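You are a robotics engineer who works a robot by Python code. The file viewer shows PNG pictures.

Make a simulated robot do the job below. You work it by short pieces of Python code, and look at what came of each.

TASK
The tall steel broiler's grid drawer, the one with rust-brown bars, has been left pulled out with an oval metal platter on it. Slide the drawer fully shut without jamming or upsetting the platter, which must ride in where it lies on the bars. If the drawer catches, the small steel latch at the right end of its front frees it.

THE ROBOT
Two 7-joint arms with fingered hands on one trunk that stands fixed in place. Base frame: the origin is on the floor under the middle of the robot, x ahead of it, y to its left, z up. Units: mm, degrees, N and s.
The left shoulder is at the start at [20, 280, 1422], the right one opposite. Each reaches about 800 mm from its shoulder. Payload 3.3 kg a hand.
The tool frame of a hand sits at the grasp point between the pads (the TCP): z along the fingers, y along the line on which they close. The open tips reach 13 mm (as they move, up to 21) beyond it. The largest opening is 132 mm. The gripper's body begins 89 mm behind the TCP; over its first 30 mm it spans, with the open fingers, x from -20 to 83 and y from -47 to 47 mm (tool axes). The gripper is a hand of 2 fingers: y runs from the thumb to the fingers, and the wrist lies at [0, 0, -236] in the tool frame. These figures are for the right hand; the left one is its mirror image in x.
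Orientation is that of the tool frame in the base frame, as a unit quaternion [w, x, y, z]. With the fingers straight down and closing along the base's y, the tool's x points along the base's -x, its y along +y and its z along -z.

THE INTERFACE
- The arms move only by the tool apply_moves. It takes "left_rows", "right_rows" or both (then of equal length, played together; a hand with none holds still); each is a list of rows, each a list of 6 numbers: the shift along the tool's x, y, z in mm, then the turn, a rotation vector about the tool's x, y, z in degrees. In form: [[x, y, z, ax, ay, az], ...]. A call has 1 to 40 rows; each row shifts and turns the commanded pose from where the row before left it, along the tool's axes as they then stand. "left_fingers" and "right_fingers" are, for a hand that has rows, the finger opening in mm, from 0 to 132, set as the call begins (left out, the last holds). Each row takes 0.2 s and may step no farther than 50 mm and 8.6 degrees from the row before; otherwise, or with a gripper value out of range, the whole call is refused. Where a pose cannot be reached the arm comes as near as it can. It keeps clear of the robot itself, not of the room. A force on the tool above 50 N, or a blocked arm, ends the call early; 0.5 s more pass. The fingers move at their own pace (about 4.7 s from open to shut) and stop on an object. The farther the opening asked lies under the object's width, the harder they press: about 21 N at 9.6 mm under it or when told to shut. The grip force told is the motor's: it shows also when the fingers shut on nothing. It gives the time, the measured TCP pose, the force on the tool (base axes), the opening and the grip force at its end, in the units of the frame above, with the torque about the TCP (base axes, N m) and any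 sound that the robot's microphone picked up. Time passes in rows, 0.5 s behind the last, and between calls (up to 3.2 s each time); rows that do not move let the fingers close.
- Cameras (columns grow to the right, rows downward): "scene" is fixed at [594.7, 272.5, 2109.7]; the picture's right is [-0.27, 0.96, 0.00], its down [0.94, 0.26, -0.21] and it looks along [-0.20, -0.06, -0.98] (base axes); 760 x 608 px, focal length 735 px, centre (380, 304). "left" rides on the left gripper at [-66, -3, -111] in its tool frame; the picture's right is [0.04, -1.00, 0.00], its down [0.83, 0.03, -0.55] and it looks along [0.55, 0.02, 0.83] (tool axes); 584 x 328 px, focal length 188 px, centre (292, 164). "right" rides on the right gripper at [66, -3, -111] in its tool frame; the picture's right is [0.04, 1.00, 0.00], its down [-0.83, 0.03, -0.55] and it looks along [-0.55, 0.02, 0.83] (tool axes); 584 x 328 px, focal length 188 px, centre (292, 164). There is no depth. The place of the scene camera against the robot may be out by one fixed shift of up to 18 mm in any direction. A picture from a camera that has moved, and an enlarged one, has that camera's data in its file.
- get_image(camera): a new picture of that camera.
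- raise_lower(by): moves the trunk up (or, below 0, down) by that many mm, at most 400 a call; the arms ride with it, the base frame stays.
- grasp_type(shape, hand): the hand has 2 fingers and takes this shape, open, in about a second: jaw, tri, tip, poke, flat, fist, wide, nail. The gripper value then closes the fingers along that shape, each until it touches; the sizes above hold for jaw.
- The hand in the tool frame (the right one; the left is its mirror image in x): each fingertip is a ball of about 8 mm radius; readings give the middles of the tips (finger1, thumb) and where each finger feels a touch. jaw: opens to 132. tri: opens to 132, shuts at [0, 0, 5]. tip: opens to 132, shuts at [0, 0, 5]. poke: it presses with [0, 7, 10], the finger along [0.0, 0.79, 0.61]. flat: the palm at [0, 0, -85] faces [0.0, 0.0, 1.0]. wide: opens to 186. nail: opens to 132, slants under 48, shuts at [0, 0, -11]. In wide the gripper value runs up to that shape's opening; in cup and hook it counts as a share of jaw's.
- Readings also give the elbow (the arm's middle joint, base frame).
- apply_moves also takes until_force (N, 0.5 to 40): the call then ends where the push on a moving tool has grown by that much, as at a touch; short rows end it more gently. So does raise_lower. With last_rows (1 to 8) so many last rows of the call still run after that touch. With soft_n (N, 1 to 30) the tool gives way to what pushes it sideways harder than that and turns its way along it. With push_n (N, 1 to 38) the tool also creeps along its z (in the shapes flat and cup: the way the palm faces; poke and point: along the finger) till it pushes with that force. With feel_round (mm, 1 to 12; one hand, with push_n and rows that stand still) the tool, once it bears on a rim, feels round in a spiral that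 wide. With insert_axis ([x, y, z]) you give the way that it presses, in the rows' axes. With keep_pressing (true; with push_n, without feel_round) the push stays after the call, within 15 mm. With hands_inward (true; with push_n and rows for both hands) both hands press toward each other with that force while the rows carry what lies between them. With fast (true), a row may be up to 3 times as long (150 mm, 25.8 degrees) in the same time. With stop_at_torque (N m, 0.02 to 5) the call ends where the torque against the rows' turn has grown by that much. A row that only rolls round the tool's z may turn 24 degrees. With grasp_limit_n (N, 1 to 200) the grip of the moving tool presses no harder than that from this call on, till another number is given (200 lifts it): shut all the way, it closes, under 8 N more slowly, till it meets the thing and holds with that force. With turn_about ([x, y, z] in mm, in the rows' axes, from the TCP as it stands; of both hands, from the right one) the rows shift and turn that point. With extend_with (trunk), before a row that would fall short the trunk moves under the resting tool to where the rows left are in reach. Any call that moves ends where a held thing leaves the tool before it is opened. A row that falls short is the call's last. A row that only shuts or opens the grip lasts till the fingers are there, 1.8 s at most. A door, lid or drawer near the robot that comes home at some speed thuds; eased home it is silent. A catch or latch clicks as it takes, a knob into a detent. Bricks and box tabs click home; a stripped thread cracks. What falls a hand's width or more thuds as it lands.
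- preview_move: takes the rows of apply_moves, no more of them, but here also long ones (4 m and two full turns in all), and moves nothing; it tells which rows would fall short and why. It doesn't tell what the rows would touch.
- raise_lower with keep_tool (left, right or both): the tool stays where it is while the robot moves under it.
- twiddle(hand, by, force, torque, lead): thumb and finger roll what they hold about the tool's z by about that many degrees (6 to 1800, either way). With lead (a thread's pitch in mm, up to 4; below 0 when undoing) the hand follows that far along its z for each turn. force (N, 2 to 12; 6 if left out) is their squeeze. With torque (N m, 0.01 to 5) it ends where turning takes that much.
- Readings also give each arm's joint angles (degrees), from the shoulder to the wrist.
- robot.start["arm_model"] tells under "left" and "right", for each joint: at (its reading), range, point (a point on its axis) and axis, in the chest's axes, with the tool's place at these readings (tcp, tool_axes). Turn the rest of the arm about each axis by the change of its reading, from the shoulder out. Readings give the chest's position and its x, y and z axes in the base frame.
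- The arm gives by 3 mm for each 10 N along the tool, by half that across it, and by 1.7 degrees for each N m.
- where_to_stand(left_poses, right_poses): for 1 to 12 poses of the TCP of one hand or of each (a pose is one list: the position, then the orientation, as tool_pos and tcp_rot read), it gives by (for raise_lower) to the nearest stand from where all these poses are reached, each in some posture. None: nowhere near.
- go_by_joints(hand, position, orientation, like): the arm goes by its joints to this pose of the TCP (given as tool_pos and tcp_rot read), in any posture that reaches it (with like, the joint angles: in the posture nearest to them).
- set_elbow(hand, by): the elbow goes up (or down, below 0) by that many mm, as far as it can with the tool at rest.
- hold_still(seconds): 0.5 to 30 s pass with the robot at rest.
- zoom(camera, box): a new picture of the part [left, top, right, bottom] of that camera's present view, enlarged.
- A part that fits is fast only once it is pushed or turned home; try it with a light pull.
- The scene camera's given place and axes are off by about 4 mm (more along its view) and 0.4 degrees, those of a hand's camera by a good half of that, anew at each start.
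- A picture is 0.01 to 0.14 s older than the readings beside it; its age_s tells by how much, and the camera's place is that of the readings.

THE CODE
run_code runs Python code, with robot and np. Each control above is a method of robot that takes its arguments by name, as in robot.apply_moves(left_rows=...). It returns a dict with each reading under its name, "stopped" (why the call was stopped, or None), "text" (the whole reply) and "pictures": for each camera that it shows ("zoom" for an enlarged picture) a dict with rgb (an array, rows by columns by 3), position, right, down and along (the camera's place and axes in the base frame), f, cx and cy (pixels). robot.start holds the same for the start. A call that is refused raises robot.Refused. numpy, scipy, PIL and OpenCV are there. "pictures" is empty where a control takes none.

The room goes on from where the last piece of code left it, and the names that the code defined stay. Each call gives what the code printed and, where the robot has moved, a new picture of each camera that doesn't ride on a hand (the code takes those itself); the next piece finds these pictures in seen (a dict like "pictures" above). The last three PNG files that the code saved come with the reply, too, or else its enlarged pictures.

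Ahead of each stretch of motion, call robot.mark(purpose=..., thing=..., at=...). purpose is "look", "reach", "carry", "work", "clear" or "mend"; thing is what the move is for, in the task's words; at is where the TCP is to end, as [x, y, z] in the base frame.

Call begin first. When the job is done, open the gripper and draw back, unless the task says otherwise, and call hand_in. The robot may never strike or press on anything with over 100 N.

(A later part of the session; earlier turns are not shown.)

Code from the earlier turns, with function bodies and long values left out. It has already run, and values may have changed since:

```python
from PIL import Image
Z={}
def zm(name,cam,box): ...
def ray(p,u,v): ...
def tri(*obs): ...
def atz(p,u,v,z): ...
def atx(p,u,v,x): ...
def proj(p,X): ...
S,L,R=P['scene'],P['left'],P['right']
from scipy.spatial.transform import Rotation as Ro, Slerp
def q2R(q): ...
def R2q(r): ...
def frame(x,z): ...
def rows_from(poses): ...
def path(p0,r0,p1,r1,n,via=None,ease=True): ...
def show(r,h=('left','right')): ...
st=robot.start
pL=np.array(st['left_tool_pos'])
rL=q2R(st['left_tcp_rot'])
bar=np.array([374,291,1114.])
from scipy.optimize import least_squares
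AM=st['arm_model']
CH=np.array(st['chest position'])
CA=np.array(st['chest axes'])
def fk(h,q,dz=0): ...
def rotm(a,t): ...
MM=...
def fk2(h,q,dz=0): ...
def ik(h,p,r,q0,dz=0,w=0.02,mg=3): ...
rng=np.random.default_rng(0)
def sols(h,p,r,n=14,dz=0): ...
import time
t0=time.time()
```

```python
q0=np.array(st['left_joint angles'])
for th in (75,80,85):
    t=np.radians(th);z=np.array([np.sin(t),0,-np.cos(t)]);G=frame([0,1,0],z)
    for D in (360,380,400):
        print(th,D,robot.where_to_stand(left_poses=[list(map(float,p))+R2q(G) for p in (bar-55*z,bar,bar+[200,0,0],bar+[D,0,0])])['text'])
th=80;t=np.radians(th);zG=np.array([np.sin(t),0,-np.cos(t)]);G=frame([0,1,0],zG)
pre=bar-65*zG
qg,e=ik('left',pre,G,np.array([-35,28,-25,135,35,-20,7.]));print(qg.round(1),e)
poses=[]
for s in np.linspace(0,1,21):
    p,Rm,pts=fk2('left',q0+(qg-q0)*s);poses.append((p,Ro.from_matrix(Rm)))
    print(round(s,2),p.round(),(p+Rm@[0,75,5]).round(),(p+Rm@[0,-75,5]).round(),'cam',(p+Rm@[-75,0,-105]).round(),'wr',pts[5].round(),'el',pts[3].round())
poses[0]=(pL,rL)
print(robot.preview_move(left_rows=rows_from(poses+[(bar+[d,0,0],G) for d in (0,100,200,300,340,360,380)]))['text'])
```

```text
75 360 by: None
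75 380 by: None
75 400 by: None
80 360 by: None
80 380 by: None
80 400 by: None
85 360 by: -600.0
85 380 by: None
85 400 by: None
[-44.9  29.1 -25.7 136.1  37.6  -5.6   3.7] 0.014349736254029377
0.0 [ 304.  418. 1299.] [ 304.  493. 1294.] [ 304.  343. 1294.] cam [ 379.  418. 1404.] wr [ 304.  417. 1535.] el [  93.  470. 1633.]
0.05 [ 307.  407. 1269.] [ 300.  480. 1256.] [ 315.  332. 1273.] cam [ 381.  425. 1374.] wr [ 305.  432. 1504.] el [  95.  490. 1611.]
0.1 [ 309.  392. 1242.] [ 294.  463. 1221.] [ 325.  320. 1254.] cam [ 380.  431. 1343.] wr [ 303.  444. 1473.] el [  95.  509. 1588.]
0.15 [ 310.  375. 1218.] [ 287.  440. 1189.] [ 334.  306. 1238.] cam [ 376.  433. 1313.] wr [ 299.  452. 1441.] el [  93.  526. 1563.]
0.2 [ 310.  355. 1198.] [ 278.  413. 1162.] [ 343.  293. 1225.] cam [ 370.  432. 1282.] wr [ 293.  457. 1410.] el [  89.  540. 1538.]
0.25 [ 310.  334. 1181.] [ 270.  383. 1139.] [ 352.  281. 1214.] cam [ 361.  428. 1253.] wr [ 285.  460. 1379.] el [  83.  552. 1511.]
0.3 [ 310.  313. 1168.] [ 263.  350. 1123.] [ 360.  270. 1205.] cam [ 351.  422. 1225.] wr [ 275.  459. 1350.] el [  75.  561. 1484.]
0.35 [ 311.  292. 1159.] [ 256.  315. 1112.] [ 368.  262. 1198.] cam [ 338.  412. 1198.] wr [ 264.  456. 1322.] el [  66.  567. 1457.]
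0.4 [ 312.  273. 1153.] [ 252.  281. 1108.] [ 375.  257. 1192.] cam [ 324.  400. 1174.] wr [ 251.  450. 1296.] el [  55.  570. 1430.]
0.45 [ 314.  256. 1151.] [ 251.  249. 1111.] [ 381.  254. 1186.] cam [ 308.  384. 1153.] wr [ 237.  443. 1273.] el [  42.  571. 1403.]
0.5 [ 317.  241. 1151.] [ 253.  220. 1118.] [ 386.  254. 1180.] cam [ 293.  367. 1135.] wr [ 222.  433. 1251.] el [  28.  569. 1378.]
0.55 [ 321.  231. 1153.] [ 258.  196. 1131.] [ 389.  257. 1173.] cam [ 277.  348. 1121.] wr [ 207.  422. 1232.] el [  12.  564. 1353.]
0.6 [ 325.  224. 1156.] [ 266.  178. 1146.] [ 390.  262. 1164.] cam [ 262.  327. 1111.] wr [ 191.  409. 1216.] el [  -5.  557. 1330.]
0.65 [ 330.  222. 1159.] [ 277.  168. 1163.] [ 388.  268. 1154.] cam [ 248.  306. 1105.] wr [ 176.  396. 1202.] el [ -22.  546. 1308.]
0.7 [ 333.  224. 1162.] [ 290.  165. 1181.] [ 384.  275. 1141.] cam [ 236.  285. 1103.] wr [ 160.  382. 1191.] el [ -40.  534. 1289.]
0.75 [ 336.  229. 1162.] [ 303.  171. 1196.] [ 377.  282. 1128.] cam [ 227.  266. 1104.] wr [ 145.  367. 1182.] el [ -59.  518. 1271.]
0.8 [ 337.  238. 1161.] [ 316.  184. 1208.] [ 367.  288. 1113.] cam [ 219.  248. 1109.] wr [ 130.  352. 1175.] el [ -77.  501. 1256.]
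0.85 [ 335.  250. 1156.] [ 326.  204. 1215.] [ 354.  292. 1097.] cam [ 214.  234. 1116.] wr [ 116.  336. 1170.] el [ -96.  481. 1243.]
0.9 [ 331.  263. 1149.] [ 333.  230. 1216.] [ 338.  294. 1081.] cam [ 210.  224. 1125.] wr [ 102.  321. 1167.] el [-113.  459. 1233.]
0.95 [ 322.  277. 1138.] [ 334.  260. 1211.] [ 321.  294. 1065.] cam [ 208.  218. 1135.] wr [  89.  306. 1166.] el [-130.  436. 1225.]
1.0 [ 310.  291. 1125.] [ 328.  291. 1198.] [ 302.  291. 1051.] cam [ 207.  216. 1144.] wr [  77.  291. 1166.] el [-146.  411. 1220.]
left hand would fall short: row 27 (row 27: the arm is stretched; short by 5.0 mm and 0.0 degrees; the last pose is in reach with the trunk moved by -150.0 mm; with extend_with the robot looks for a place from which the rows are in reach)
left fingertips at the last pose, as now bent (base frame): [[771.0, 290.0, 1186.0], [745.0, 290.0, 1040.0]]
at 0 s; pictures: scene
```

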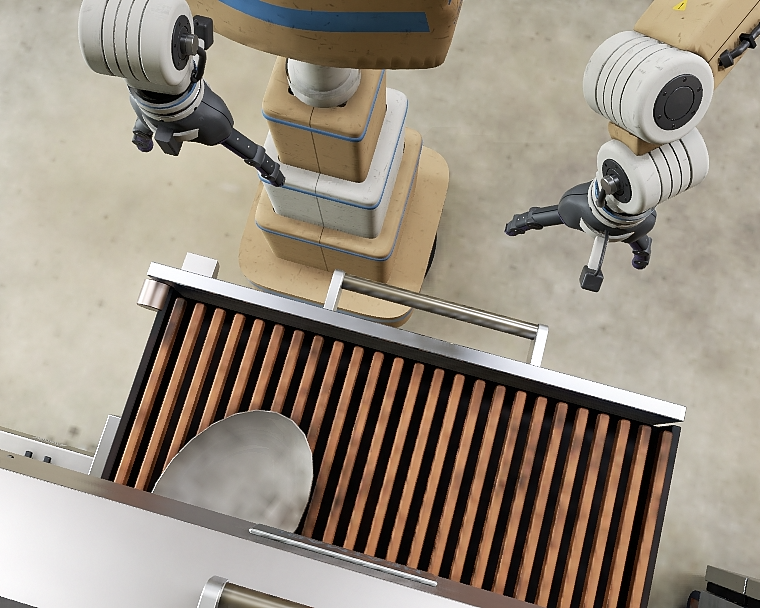

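```python
N=24
def mk(N):
    ps=[]
    r_off=Ro.from_matrix(fk2('left',q0)[1]).inv()*rL
    for i in range(N+1):
        t=i/N;s=0.5*t+0.5*(3*t*t-2*t**3)
        Rm=Ro.from_matrix(fk2('left',q0+(qg-q0)*s)[1])*Ro.from_rotvec(r_off.as_rotvec()*(1-s))
        u=1-(1-s)**1.6
        ps.append((pL+(pre-pL)*u,Rm))
    ps[-1]=(pre,G);return ps
appr=mk(N);rows=rows_from(appr)
print(np.linalg.norm(np.array(rows)[:,:3],axis=1).max(),np.linalg.norm(np.array(rows)[:,3:],axis=1).max())
qq=q0
for p,r in appr[::2]:
    qq,e=ik('left',p,r,qq);print(p.round(),qq.round(),round(e,1),(p+r.apply([0,-45,5])).round(),(p+r.apply([0,45,5])).round(),fk2('left',qq)[2][5].round())
print(robot.preview_move(left_rows=rows_from(appr+[(bar+[d,0,0],G) for d in (0,100,200,300,340,360,380)]))['text'])
alt=path(pL,rL,pre,G,20)
print(robot.preview_move(left_rows=rows_from(alt+[(bar+[d,0,0],G) for d in (0,100,200,300,340,360,380)]))['text'])
```

```text
13.564222000879585 14.116180130815755
[ 308.  421. 1297.] [ -13.  138.   17.  114.  -65.   40. -133.] 0.0 [ 308.  376. 1292.] [ 308.  466. 1292.] [ 308.  421. 1533.]
[ 308.  410. 1283.] [ -13.  132.   17.  114.  -64.   40. -128.] 0.0 [ 313.  365. 1283.] [ 304.  454. 1273.] [ 305.  437. 1518.]
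[ 308.  397. 1265.] [ -13.  124.   16.  114.  -62.   40. -120.] 0.0 [ 320.  354. 1272.] [ 297.  437. 1248.] [ 300.  459. 1493.]
[ 309.  381. 1245.] [ -11.  112.   14.  114.  -61.   40. -111.] 0.0 [ 329.  343. 1259.] [ 289.  415. 1221.] [ 291.  485. 1456.]
[ 309.  365. 1223.] [  -5.   94.   13.  113.  -68.   36. -103.] 0.0 [ 338.  338. 1244.] [ 281.  386. 1195.] [ 274.  510. 1407.]
[ 309.  349. 1202.] [-15.  73.  30. 112. -77.  32. -93.] 0.0 [ 347.  337. 1224.] [ 274.  353. 1174.] [ 248.  526. 1346.]
[ 309.  334. 1182.] [-22.  56.  37. 112. -75.  29. -79.] 0.0 [ 351.  340. 1198.] [ 272.  320. 1161.] [ 214.  526. 1282.]
[ 310.  321. 1164.] [-27.  39.  41. 114. -71.  26. -63.] 0.0 [ 349.  342. 1168.] [ 276.  291. 1158.] [ 174.  505. 1223.]
[ 310.  310. 1150.] [-30.  22.  42. 118. -66.  21. -47.] 0.0 [ 341.  339. 1137.] [ 286.  273. 1162.] [ 135.  466. 1178.]
[ 310.  301. 1139.] [-33.   6.  43. 122. -60.  15. -31.] 0.0 [ 330.  330. 1110.] [ 299.  267. 1167.] [ 104.  416. 1153.]
[ 310.  295. 1131.] [-36.  -9.  42. 127. -56.   8. -17.] 0.0 [ 319.  316. 1092.] [ 310.  271. 1170.] [  85.  365. 1147.]
[ 310.  292. 1127.] [-39. -20.  38. 132. -48.   1.  -6.] 0.0 [ 311.  302. 1083.] [ 319.  281. 1170.] [  77.  321. 1154.]
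[ 310.  291. 1125.] [-46. -20.  23. 136. -30.  -5.   2.] 0.0 [ 307.  291. 1080.] [ 323.  291. 1169.] [  77.  291. 1166.]
left hand would fall short: row 31 (row 31: the arm is stretched; short by 7.0 mm and 0.0 degrees; the last pose is in reach with the trunk moved by -150.0 mm; with extend_with the robot looks for a place from which the rows are in reach)
left fingertips at the last pose, as now bent (base frame): [[770.0, 290.0, 1187.0], [744.0, 290.0, 1040.0]]
left hand would fall short: row 7, 8, 9, 10, 11, 12, 13, 14, 15, 16, 17, 18, 19, 20, 21, 22, 23, 24, 25, 26, 27 (row 7: joint 2, 4 at its end (1 is at the shoulder); short by 15.0 mm and 8.0 degrees; the last pose is in reach with the trunk moved by -150.0 mm; with extend_with the robot looks for a place from which the rows are in reach)
left fingertips at the last pose, as now bent (base frame): [[771.0, 289.0, 1187.0], [745.0, 289.0, 1040.0]]
at 0 s; pictures: scene
```

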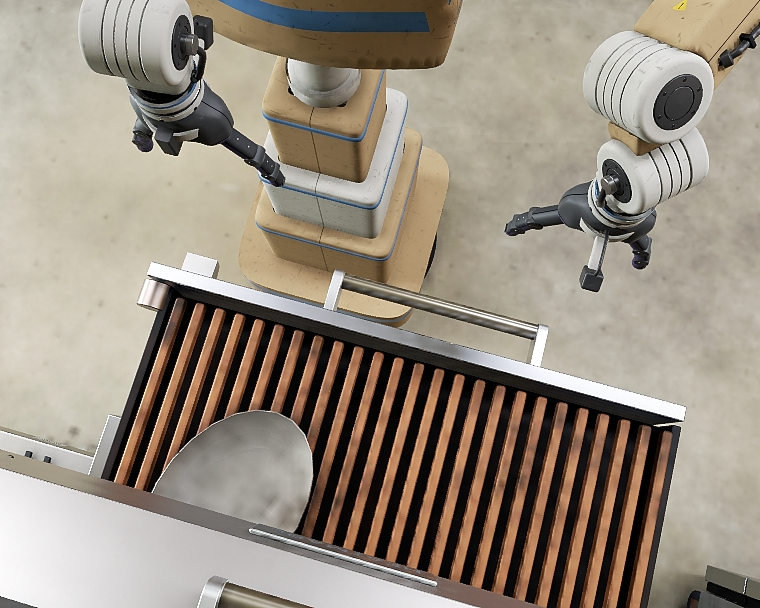

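```python
def mk2(N,phi):
    ps=[];sl=Slerp([0,1],Ro.concatenate([rL,G]))
    for i in range(N+1):
        t=i/N;s=min(1,0.6*t+0.4*(3*t*t-2*t**3))
        r=sl(s);w=-r.apply([0,0,1]);ax=np.cross(w,[0,1,0]);ax/=np.linalg.norm(ax)
        r=Ro.from_rotvec(ax*np.radians(phi)*np.sin(np.pi*s))*r
        u=1-(1-s)**1.6
        ps.append((pL+(pre-pL)*np.array([u,s,u]),r))
    return ps
for phi in (15,25,35,45,55,65):
    a=mk2(26,phi);rw=np.array(rows_from(a));an=np.linalg.norm(rw[:,3:],axis=1)
    print(phi,an.sum().round(),an.max().round(1),min(np.linalg.norm(p-r.apply([0,0,236])-[20,280,1422]) for p,r in a).round(),robot.preview_move(left_rows=rows_from(a+[(bar+[d,0,0],G) for d in (0,100,200,300,340,360)]))['text'])
```

```text
15 119.0 6.1 160.0 left hand would fall short: row 9, 10, 11, 12, 13, 14, 15, 16, 17, 18, 19, 20, 21, 22, 23, 24, 25, 26, 27, 28, 29, 30, 31, 32 (row 9: joint 2, 4 at its end (1 is at the shoulder); short by 12.0 mm and 5.0 degrees; another posture of the arm reaches the last pose; with extend_with the robot looks for a place from which the rows are in reach)
left fingertips at the last pose, as now bent (base frame): [[750.0, 289.0, 1187.0], [724.0, 289.0, 1040.0]]
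25 127.0 6.7 179.0 left hand would fall short: row 10, 11, 12, 13, 14, 15, 16, 17, 18, 19, 20, 21, 22, 23, 24, 25, 26, 27, 28, 29, 30, 31, 32 (row 10: joint 4 at its end (1 is at the shoulder); short by 11.0 mm and 6.0 degrees; another posture of the arm reaches the last pose; with extend_with the robot looks for a place from which the rows are in reach)
left fingertips at the last pose, as now bent (base frame): [[750.0, 290.0, 1187.0], [725.0, 290.0, 1040.0]]
35 138.0 7.2 207.0 left hand would fall short: row 11, 12, 13, 14, 15, 16, 17, 18, 19, 20, 21, 22, 23, 24, 25, 26, 27, 28, 29, 30, 31, 32 (row 11: joint 4, 7 at its end (1 is at the shoulder); short by 5.0 mm and 3.0 degrees; another posture of the arm reaches the last pose; with extend_with the robot looks for a place from which the rows are in reach)
left fingertips at the last pose, as now bent (base frame): [[750.0, 289.0, 1187.0], [724.0, 289.0, 1040.0]]
45 152.0 7.6 231.0 left hand would fall short: row 10, 11, 12, 13, 14, 15, 16, 17, 18, 19, 20, 21, 22, 23, 24, 25, 26, 27, 28, 29, 30, 31, 32 (row 10: joint 7 at its end (1 is at the shoulder); short by 5.0 mm and 3.0 degrees; another posture of the arm reaches the last pose; with extend_with the robot looks for a place from which the rows are in reach)
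left fingertips at the last pose, as now bent (base frame): [[751.0, 290.0, 1186.0], [725.0, 290.0, 1040.0]]
55 167.0 8.0 245.0 left hand would fall short: row 11, 12, 13, 14, 15, 16, 17, 18, 19, 20, 21, 22, 23, 24, 25, 26, 27, 28, 29, 30, 31, 32 (row 11: joint 2, 7 at its end (1 is at the shoulder); short by 12.0 mm and 8.0 degrees; another posture of the arm reaches the last pose; with extend_with the robot looks for a place from which the rows are in reach)
left fingertips at the last pose, as now bent (base frame): [[750.0, 289.0, 1187.0], [724.0, 289.0, 1040.0]]
65 183.0 8.3 252.0 left hand would fall short: row 12, 13, 14, 15, 16, 17, 18, 19, 20, 21, 22, 23, 24, 25, 26, 27, 28, 29, 30, 31, 32 (row 12: joint 2, 5, 7 at its end (1 is at the shoulder); short by 12.0 mm and 9.0 degrees; another posture of the arm reaches the last pose; with extend_with the robot looks for a place from which the rows are in reach)
left fingertips at the last pose, as now bent (base frame): [[750.0, 290.0, 1186.0], [724.0, 290.0, 1040.0]]
at 0 s; pictures: scene
```

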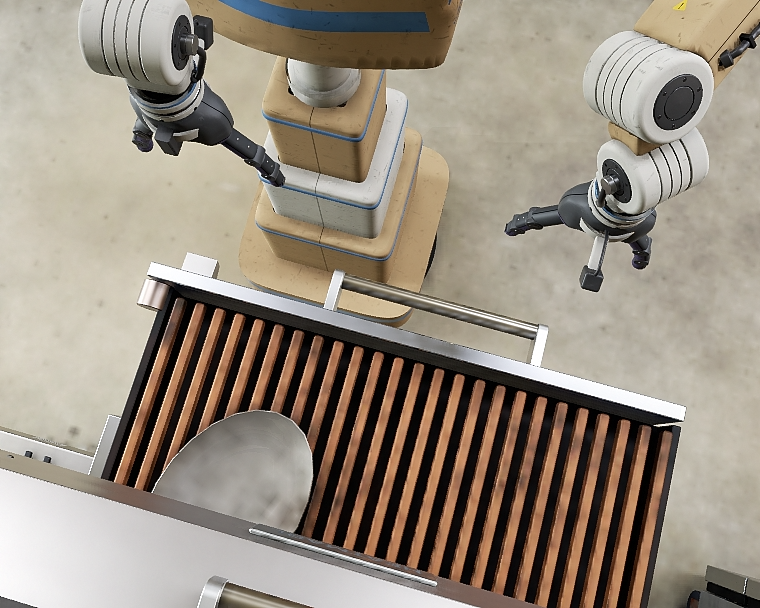

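```python
G1=G;pre1=pre.copy()
for th in (80,88):
  t=np.radians(th);zG=np.array([np.sin(t),0,-np.cos(t)]);G=frame([0,-1,0],zG);pre=bar-60*zG
  for phi in (45,55,65):
    a=mk2(26,phi);rw=np.array(rows_from(a));an=np.linalg.norm(rw[:,3:],axis=1)
    print(th,phi,an.sum().round(),an.max().round(1),min(np.linalg.norm(p-r.apply([0,0,236])-[20,280,1422]) for p,r in a).round(),robot.preview_move(left_rows=rows_from(a+[(bar+[d,0,0],G) for d in (0,100,200,300,340,360)]))['text'])
  for qq in sorted(sols('left',pre,G,12),key=lambda q:q[1]):print(qq.round())
```

```text
80 45 144.0 7.1 259.0 every row is in reach
left fingertips at the last pose, as now bent (base frame): [[725.0, 290.0, 1041.0], [751.0, 290.0, 1187.0]]
80 55 157.0 8.0 261.0 every row is in reach
left fingertips at the last pose, as now bent (base frame): [[725.0, 290.0, 1041.0], [751.0, 290.0, 1188.0]]
80 65 172.0 8.9 262.0 left hand would fall short: row 26 (row 26: joint 7 at its end (1 is at the shoulder); short by 2.0 mm and 5.0 degrees; another posture of the arm reaches the last pose; with extend_with the robot looks for a place from which the rows are in reach)
left fingertips at the last pose, as now bent (base frame): [[725.0, 290.0, 1041.0], [751.0, 290.0, 1188.0]]
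88 45 148.0 7.3 295.0 every row is in reach
left fingertips at the last pose, as now bent (base frame): [[735.0, 290.0, 1041.0], [740.0, 290.0, 1190.0]]
88 55 160.0 8.2 297.0 every row is in reach
left fingertips at the last pose, as now bent (base frame): [[735.0, 290.0, 1040.0], [740.0, 289.0, 1189.0]]
88 65 175.0 9.1 299.0 every row is in reach
left fingertips at the last pose, as now bent (base frame): [[735.0, 290.0, 1041.0], [740.0, 290.0, 1190.0]]
[ -32.   39.  -46.  125.   57.    6. -169.]
[ -32.   39.  -46.  125.   58.    6. -169.]
[ -24.   44.  -60.  124.   69.    5. -168.]
[ -12.   47.  -76.  124.   81.    2. -166.]
[ -12.   47.  -76.  124.   81.    2. -166.]
[ 160.  135.  115.  124.   73.    4. -167.]
at 0 s; pictures: scene
```

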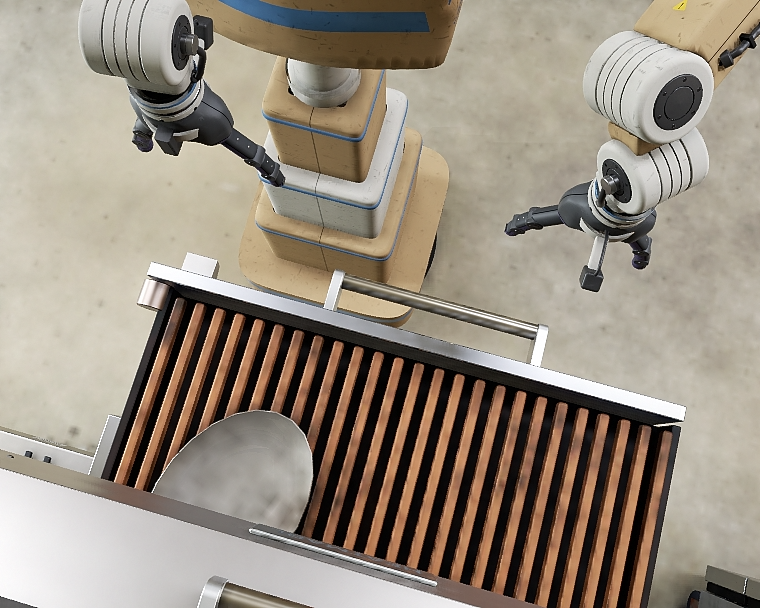

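```python
th=87;t=np.radians(th);zG=np.array([np.sin(t),0,-np.cos(t)]);G=frame([0,-1,0],zG);pre=bar-60*zG
a=mk2(24,45);rw=rows_from(a);print(np.linalg.norm(np.array(rw)[:,3:],axis=1).max())
mn=1e9
for i,(p,r) in enumerate(a):
    g=max(55,132-24*0.2*i)/2+9
    for v in ([0,g,5],[0,-g,5],[0,g+15,-50],[0,-g-15,-50],[-83,0,-100]):
        w=p+r.apply(v);mn=min(mn,np.hypot(w[0]-374,w[2]-1114))
print('clear',mn)
pv=robot.preview_move(left_rows=rows_from(a+[(bar+[d,0,0],G) for d in (0,100,200,300,360)]))['text'];print(pv)
if mn>40 and pv.startswith('every'):
    robot.mark(purpose='reach',thing='grid drawer handle',at=[float(v) for v in bar])
    r=robot.apply_moves(left_rows=rw,left_fingers=55);show(r);cL=(pre.copy(),G)
    L1=robot.get_image(camera='left')['pictures']['left']
    Image.fromarray(L1['rgb']).resize((1168,656),Image.LANCZOS).save('l1.png')
```

```text
7.901002040063804
clear 62.65864418589742
every row is in reach
left fingertips at the last pose, as now bent (base frame): [[734.0, 289.0, 1041.0], [741.0, 289.0, 1190.0]]
t 6.0 stopped None
left {'tool_pos': [312.9, 288.3, 1117.3], 'tcp_rot': [-0.485, 0.515, -0.512, 0.487], 'wrist_force': [0.1, 0.4, -0.6], 'torque': [-0.01, 0.01, 0.03], 'finger_gap': 55.9, 'grip_force': 0.1, 'shape': 'jaw', 'fingertips': [[-0.3, 36.7, 4.3], [0.0, -35.8, 3.9]], 'joint angles': [-10.2, 47.0, -80.5, 126.2, 83.7, 1.4, -168.7], 'elbow': [-14.3, 474.5, 1204.8]}
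right {'tool_pos': [346.0, 9.3, 1370.7], 'tcp_rot': [-0.001, 0.0, 1.0, -0.001], 'wrist_force': [0.2, 0.7, 0.8], 'torque': [-0.04, 0.0, 0.0], 'finger_gap': 132.2, 'grip_force': 0.0, 'shape': 'jaw', 'fingertips': [[0.0, 74.1, 4.9], [-0.3, -73.3, 5.0]], 'joint angles': [149.5, -18.3, -124.1, 70.0, -53.7, 70.5, 94.4], 'elbow': [171.6, -166.5, 1644.2]}
left joints allow a turn about the tool's z of [0.0, -340.0]
trunk travel left (down, up) [-703.0, 58.0]
chest position [2.2, 2.2, 1420.4]
at 6 s; pictures: scene, l1.png
```

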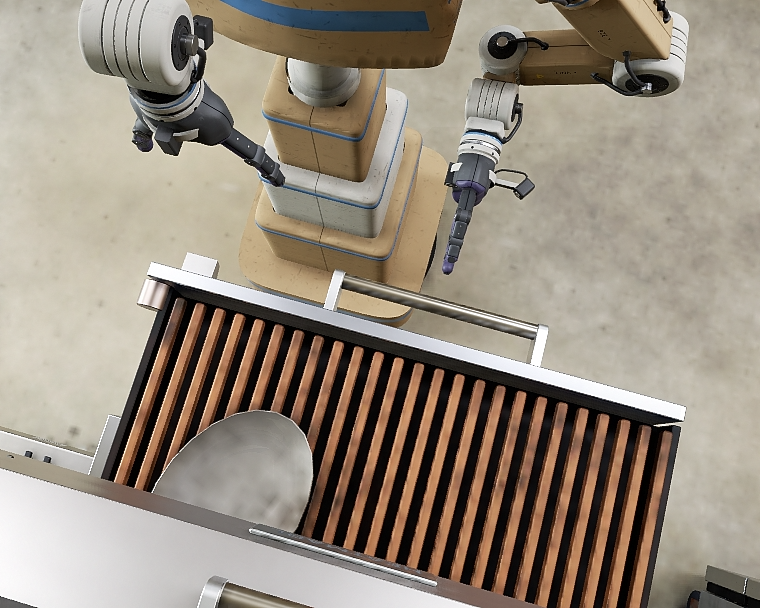

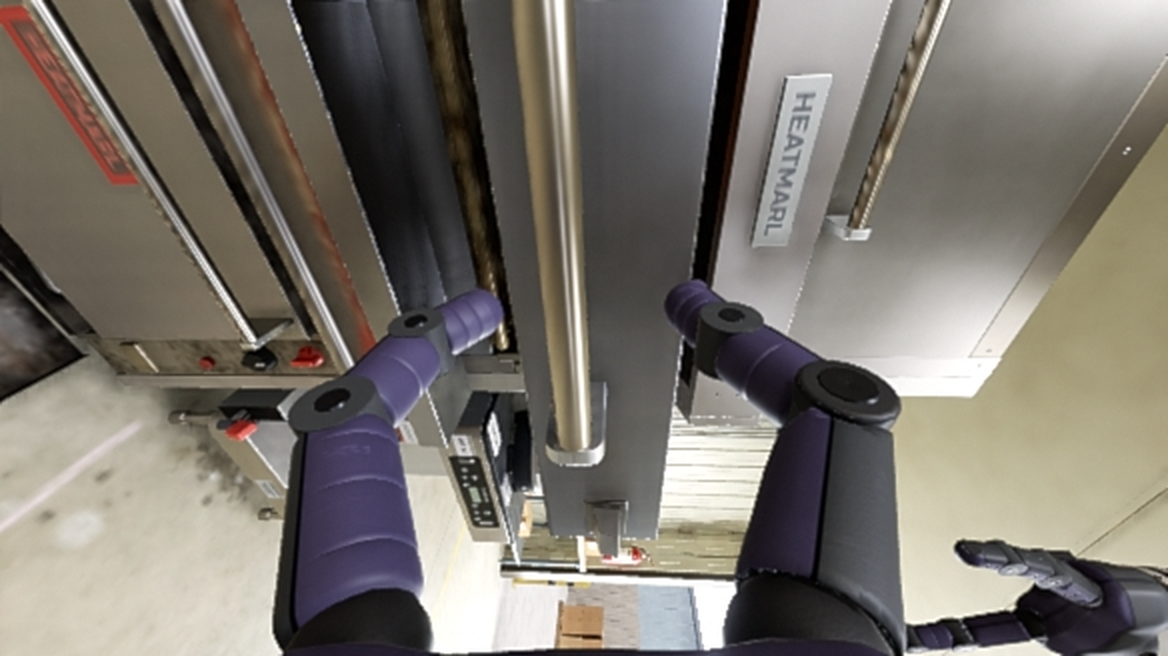

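```python
print(L1['position'])
for u,v in [(543,5),(556,200),(566,340),(575,445)]: print(atx(L1,u/2,v/2,374))
print(atx(L1,513/2,5/2,374),atx(L1,573/2,5/2,374))
print('bar r',tri((Z['s_handle'],97,190),(Z['l_handle'],484,47),(Z['r_handle'],94,91),(L1,575/2,443/2)))
print('corner',tri((Z['s_latch'],174,174),(Z['r_latch'],155,186),(L1,657/2,538/2)))
print('nameplate',tri((S,499/2,1060/2),(L1,787/2,246/2)))
print('upper handle',tri((S,435/2,1160/2),(L1,870/2,238/2)))
p=zm('l_latch','left',[270,240,340,290]);Image.fromarray(p['rgb']).resize((1168,656),Image.LANCZOS).save('l_latch.png')
```

```text
[ 201.2  354.6 1126.8]
[ 374.   376.6 1103.5]
[ 374.   309.2 1102.8]
[ 374.   231.5 1102.4]
[ 374.   141.5 1103.1]
[ 374.   377.1 1092.8] [ 374.   376.2 1114.1]
bar r (array([ 372.9,  152.1, 1109.7]), [5.3, 7.7, 3.3, 7.4])
corner (array([ 431.2,  -83.7, 1182.6]), [2.1, 3.3, 2.2])
nameplate (array([ 691.4,  163.7, 1361.2]), [4.0, 4.0])
upper handle (array([ 718.9,  165. , 1480.7]), [6.3, 6.3])
l_latch (328, 584, 3) 1234.6 206.7 -498.6
at 6 s; pictures: l_latch.png
```

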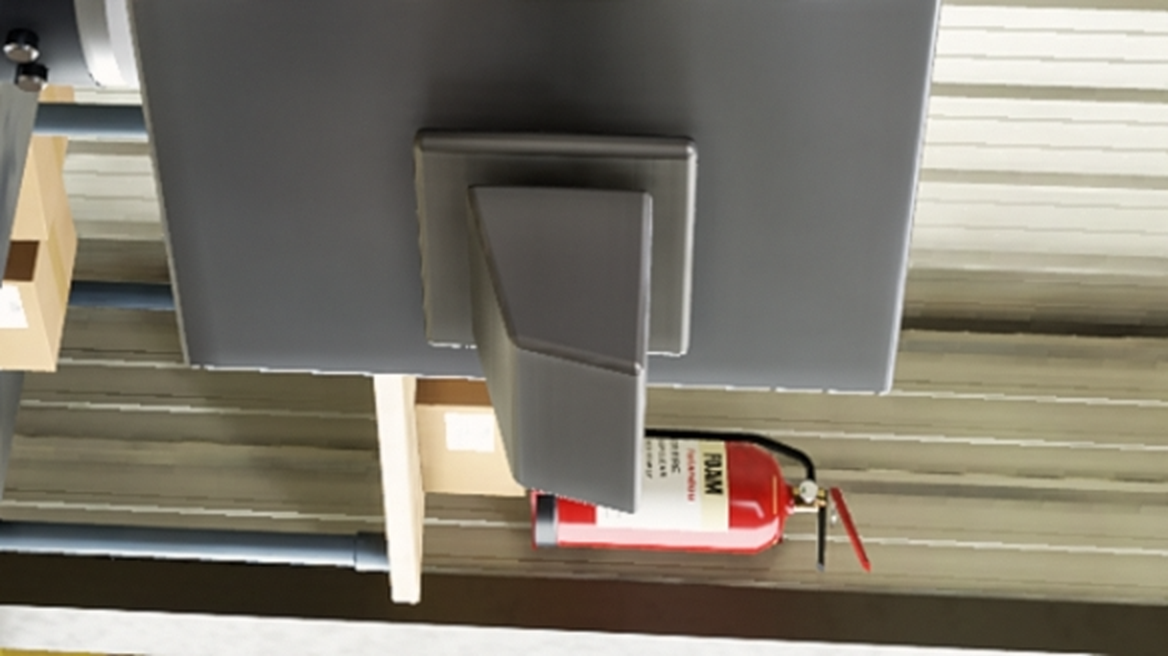

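```python
for nm,p,u,v in [('s',Z['s_handle'],97,190),('s',Z['s_handle'],661,339),('l',Z['l_handle'],484,47),('l',Z['l_handle'],63,68),('r',Z['r_handle'],94,91),('r',Z['r_handle'],443,104)]: print(nm,atz(p,u,v,1103))
p=zm('s_tip','scene',[400,230,500,310])
rr=q2R(r['left_tcp_rot'])
for tp in r['left_fingertips']:
    w=np.array(r['left_tool_pos'])+rr.apply(tp);print(w,proj(p,w))
print(proj(p,[374,290,1103]))
```

```text
s [ 370.2  156.5 1103. ]
s [ 368.8  435.  1103. ]
l [ 376.3  136.5 1103. ]
l [ 376.1  428.2 1103. ]
r [ 376.6  157.8 1103. ]
r [ 374.8  435.7 1103. ]
s_tip (608, 760, 3) 5585.6 -152.0 562.4
[ 315.17527414  288.41924236 1080.41804088] [320.8 324.3]
[ 318.76249041  288.48330024 1152.83093873] [349.9 241.3]
[259.5 594.5]
at 6 s; pictures: s_tip.png
```

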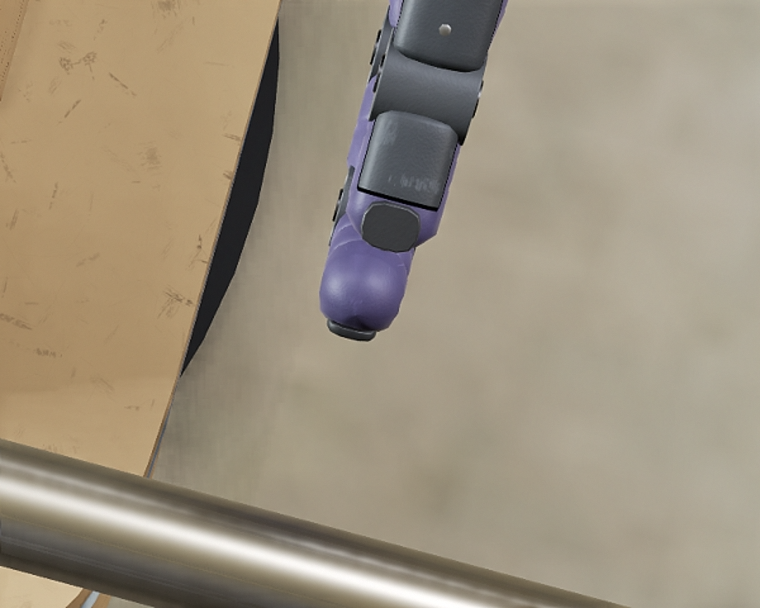

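```python
gp=np.array([373.5,291,1103.])
a=path(cL[0],G,gp,G,6,via=[340,291,1103])
pv=robot.preview_move(left_rows=rows_from(a+[(gp+[d,0,0],G) for d in (100,200,300,360)]))['text'];print(pv)
if pv.startswith('every'):
    robot.mark(purpose='reach',thing='grid drawer handle',at=[float(v) for v in gp])
    r=robot.apply_moves(left_rows=rows_from(a),left_fingers=36);show(r,['left']);cL=(gp.copy(),G)
    L2=robot.get_image(camera='left')['pictures']['left']
    Image.fromarray(L2['rgb']).resize((1168,656),Image.LANCZOS).save('l1.png')
    if r['stopped'] is None and np.linalg.norm(r['left_wrist_force'])<4 and np.linalg.norm(np.array(r['left_tool_pos'])-gp)<4.5:
        r=robot.apply_moves(left_rows=[[0]*6]*2,left_fingers=0);print(r['text'])
        L2=robot.get_image(camera='left')['pictures']['left']
        Image.fromarray(L2['rgb']).resize((1168,656),Image.LANCZOS).save('l2.png')
```

```text
every row is in reach
left fingertips at the last pose, as now bent (base frame): [[735.0, 289.0, 1068.0], [738.0, 289.0, 1140.0]]
t 7.5 stopped None
left {'tool_pos': [372.5, 288.4, 1106.9], 'tcp_rot': [-0.485, 0.515, -0.512, 0.488], 'wrist_force': [-0.1, 0.7, -0.7], 'torque': [0.01, 0.03, 0.0], 'finger_gap': 35.5, 'grip_force': 0.1, 'shape': 'jaw', 'fingertips': [[-0.3, 26.5, 5.2], [0.2, -26.6, 5.1]], 'joint angles': [-9.4, 42.9, -64.6, 118.9, 69.2, -5.9, -163.6], 'elbow': [-7.8, 462.1, 1191.0]}
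left joints allow a turn about the tool's z of [10.0, -340.0]
trunk travel left (down, up) [-703.0, 58.0]
chest position [2.9, 2.7, 1421.4]
at 8 s; pictures: scene, l1.png
```

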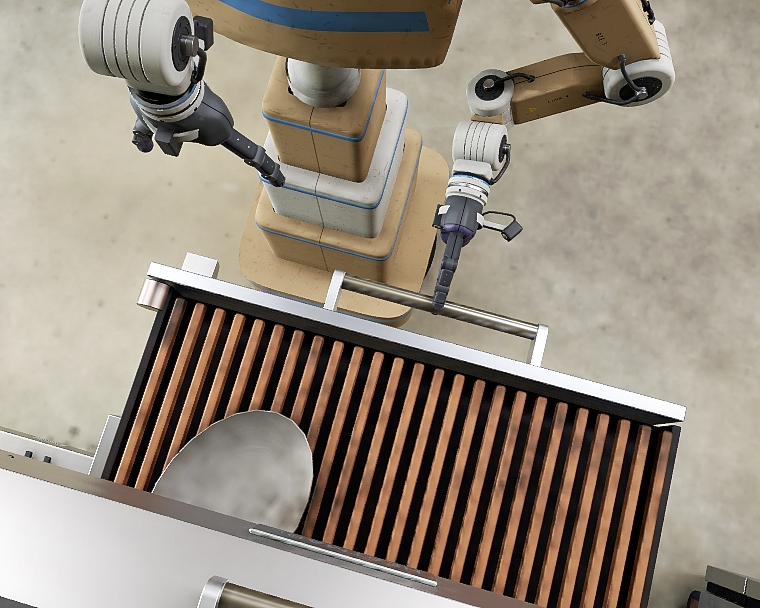

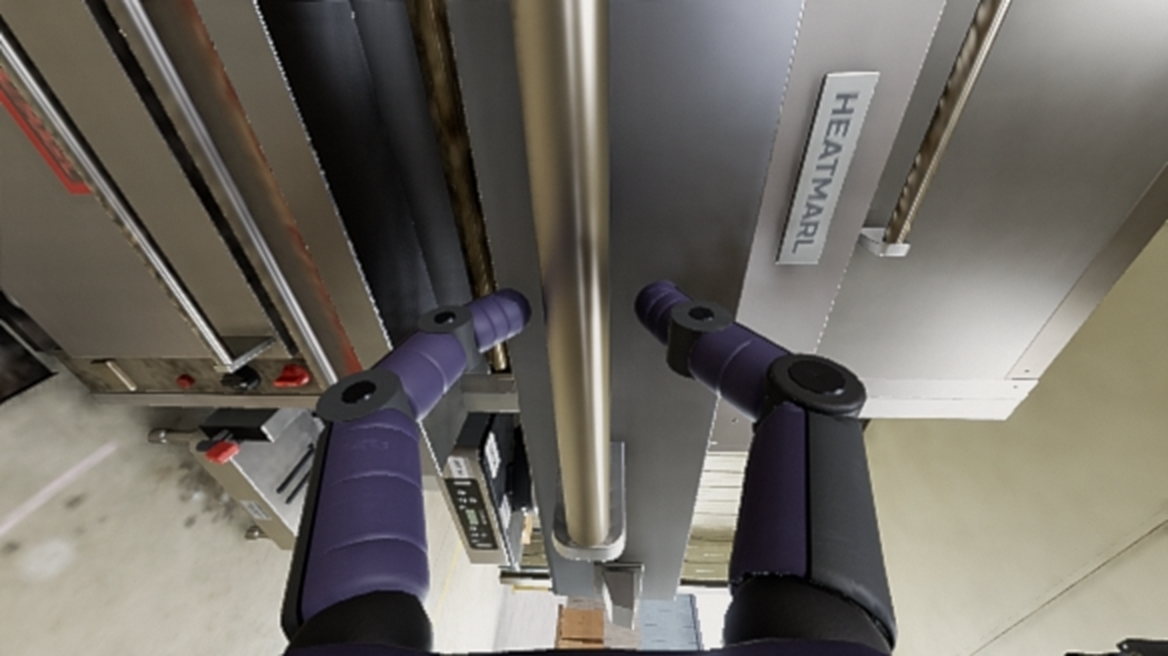

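```python
tg=cL[0]+[-1,0,-2.5]
r=robot.apply_moves(left_rows=rows_from([cL,(tg,G)])+[[0]*6]*4,left_fingers=0);print(r['text']);cL=(tg,G)
L2=robot.get_image(camera='left')['pictures']['left']
Image.fromarray(L2['rgb']).resize((1168,656),Image.LANCZOS).save('l2.png')
```

```text
clock: 9.5
left_tool_pos: [372.2, 288.8, 1102.7]
left_tcp_rot: [-0.485, 0.515, -0.512, 0.488]
left_wrist_force: [2.2, -0.8, 1.3]
left_mean force: [0.13, 0.01, 0.81]
left_torque: [0.0, -0.01, 0.01]
left_finger_gap: 19.3
left_grip_force: 20.9
left_shape: jaw
left_fingertips: [[-0.4, 16.1, 5.8], [-0.6, -16.8, 4.0]]
left_touch: [[0.0, 10.6, 4.9], [0.0, -11.6, 4.6]]
left_joint angles: [-9.5, 42.9, -64.6, 118.2, 69.2, -5.4, -163.0]
left_elbow: [-7.8, 462.1, 1191.0]
right_tool_pos: [346.2, 9.4, 1370.6]
right_tcp_rot: [-0.001, 0.0, 1.0, -0.001]
right_wrist_force: [0.5, -1.1, 0.4]
right_mean force: [0.05, 0.0, 0.04]
right_torque: [0.0, -0.01, 0.01]
right_finger_gap: 132.2
right_grip_force: 0.0
right_shape: jaw
right_fingertips: [[0.0, 74.1, 4.9], [-0.3, -73.3, 5.0]]
right_joint angles: [149.5, -18.3, -124.1, 70.1, -53.7, 70.4, 94.4]
right_elbow: [173.6, -166.2, 1648.3]
left joints allow a turn about the tool's z of: [10.0, -340.0]
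trunk travel left (down, up): [-703.0, 58.0]
chest position: [2.7, 2.5, 1421.4]
chest axes: [[1.0, 0.0, -0.0026], [0.0, 1.0, -0.0017], [0.0026, 0.0017, 1.0]]
at 10 s; pictures: scene, l2.png
```

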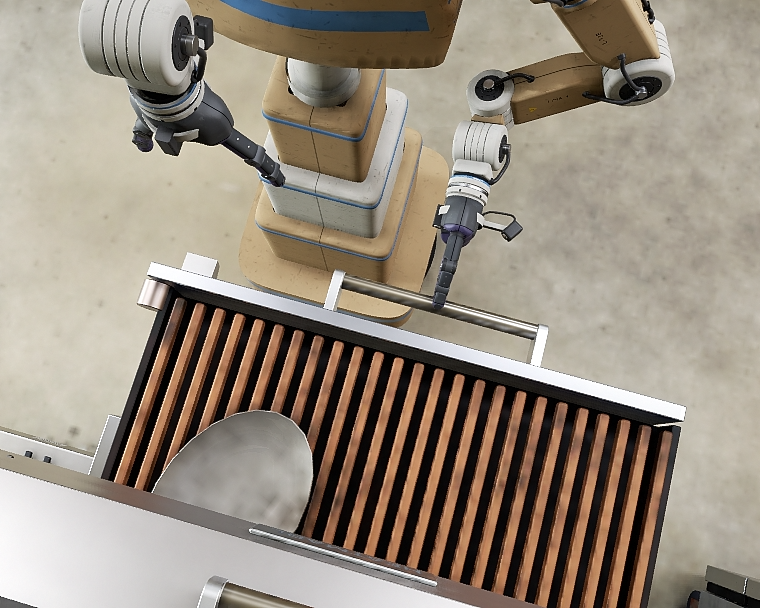

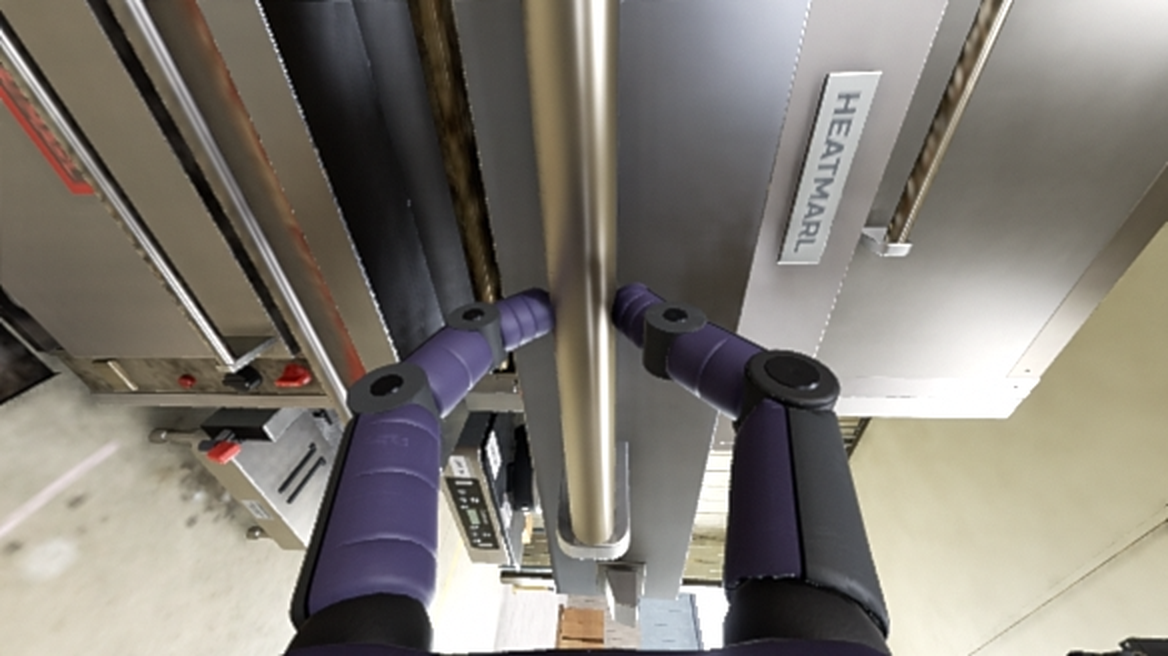

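```python
def pushL(d,n,**kw):
    global cL
    tg=cL[0]+np.array(d,float)
    r=robot.apply_moves(left_rows=rows_from(path(cL[0],cL[1],tg,cL[1],n)),**kw)
    cL=(tg,cL[1]) if r['stopped'] is None else (np.array(r['left_tool_pos']),cL[1])
    return r
def pic(c,name):
    p=robot.get_image(camera=c)['pictures'][c];im=Image.fromarray(p['rgb']);im.resize((im.width*2,im.height*2),Image.LANCZOS).save(name+'.png');return p
robot.mark(purpose='work',thing='grid drawer',at=[float(v) for v in cL[0]+[150,0,0]])
r=pushL([150,0,0],36,until_force=18);show(r,['left'])
L3=pic('left','l3');R3=pic('right','r3')
```

```text
t 17.2 stopped None
left {'tool_pos': [516.4, 287.2, 1102.5], 'tcp_rot': [-0.485, 0.513, -0.512, 0.489], 'wrist_force': [-10.9, -1.6, 4.9], 'torque': [0.04, -0.1, -0.03], 'finger_gap': 20.0, 'grip_force': 21.4, 'shape': 'jaw', 'fingertips': [[0.0, 15.0, 4.4], [-0.6, -16.8, 4.0]], 'touch': [[0.5, 11.5, 4.7], [0.5, -11.8, 4.4]], 'joint angles': [11.4, 36.0, -57.1, 97.3, 49.9, -16.2, -148.6], 'elbow': [83.1, 432.2, 1177.3]}
left joints allow a turn about the tool's z of [30.0, -360.0]
trunk travel left (down, up) [-703.0, 58.0]
chest position [0.6, 1.8, 1421.2]
at 17 s; pictures: scene, l3.png, r3.png
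```

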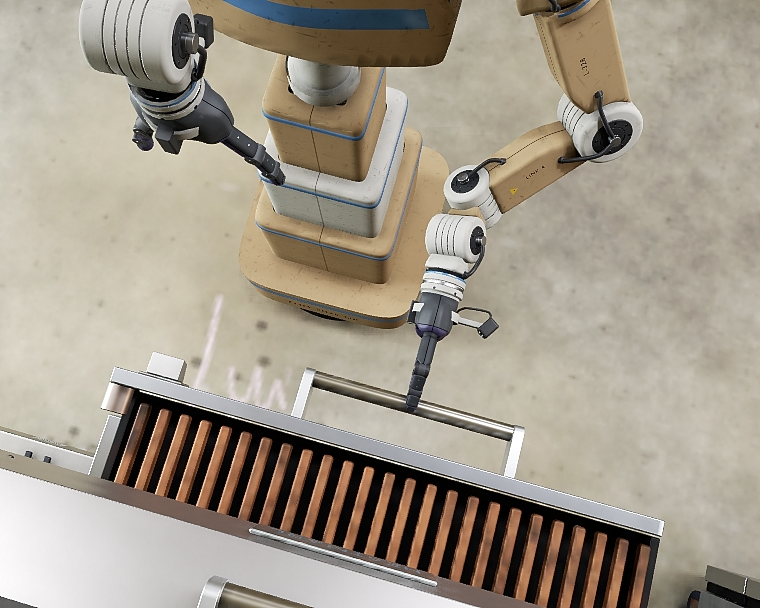

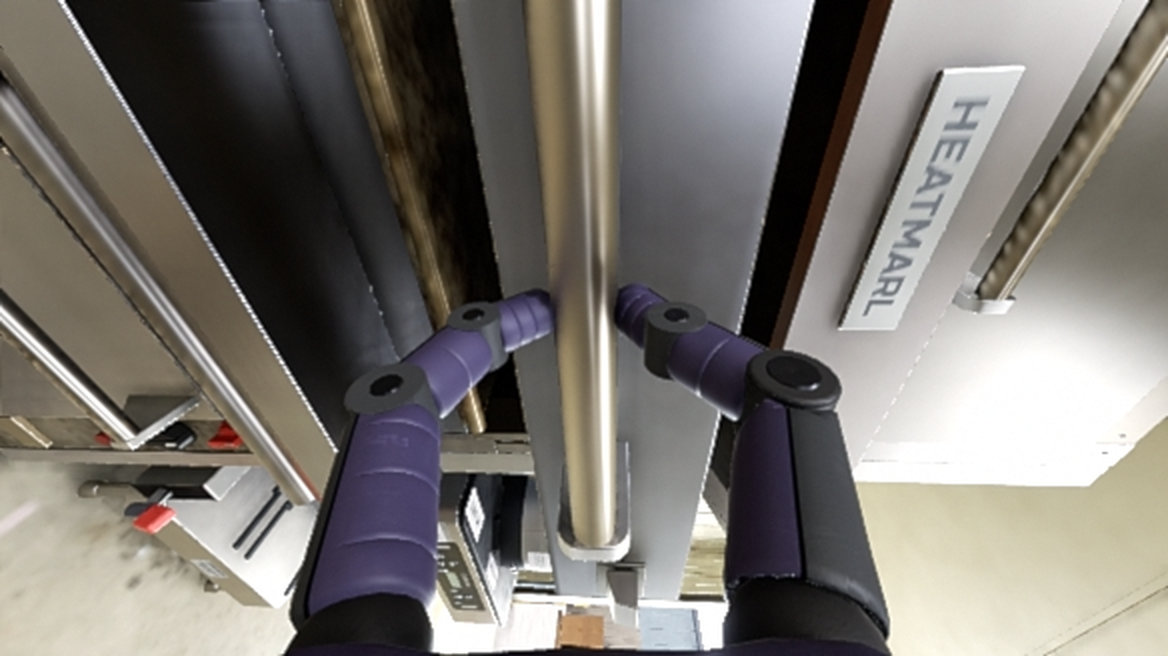

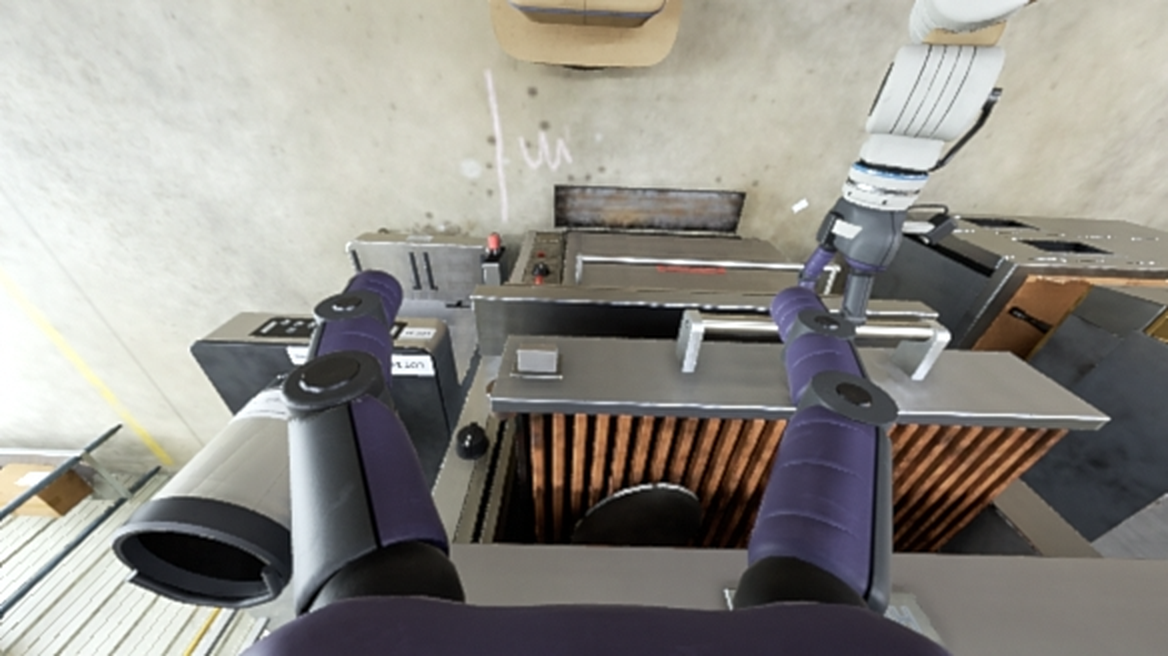

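```python
for z in (1140,1160):
    print(z,'platter tip before/after',atz(R,680/2,406/2,z),atz(R3,665/2,484/2,z))
robot.mark(purpose='work',thing='grid drawer',at=[float(v) for v in cL[0]+[190,0,0]])
r=pushL([190,0,1],40,until_force=12);show(r,['left'])
L4=pic('left','l3');R4=pic('right','r3')
```

```text
1140 platter tip before/after [ 620.1  141.  1140. ] [ 782.9  148.2 1140. ]
1160 platter tip before/after [ 600.3  133.1 1160. ] [ 753.6  139.9 1160. ]
t 25.7 stopped stopped in row 39 (left hand): the held thing left the tool; the commanded pose is now the measured one
left {'tool_pos': [706.0, 289.4, 1102.1], 'tcp_rot': [-0.484, 0.515, -0.512, 0.488], 'wrist_force': [0.3, 0.1, -0.2], 'torque': [0.04, -0.01, -0.01], 'finger_gap': 5.1, 'grip_force': 0.1, 'shape': 'jaw', 'fingertips': [[-0.2, 3.9, 1.9], [-0.3, -7.7, 2.7]], 'joint angles': [41.5, 13.7, -51.7, 39.7, 27.3, 0.5, -132.2], 'elbow': [227.7, 325.8, 1217.9]}
left joints allow a turn about the tool's z of [120.0, -360.0]
trunk travel left (down, up) [-703.0, 58.0]
chest position [6.9, 1.4, 1421.7]
heard click
stopped in row 39 (left hand) the held thing left the tool; the commanded pose is now the measured one
at 26 s; pictures: scene, l3.png, r3.png
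```

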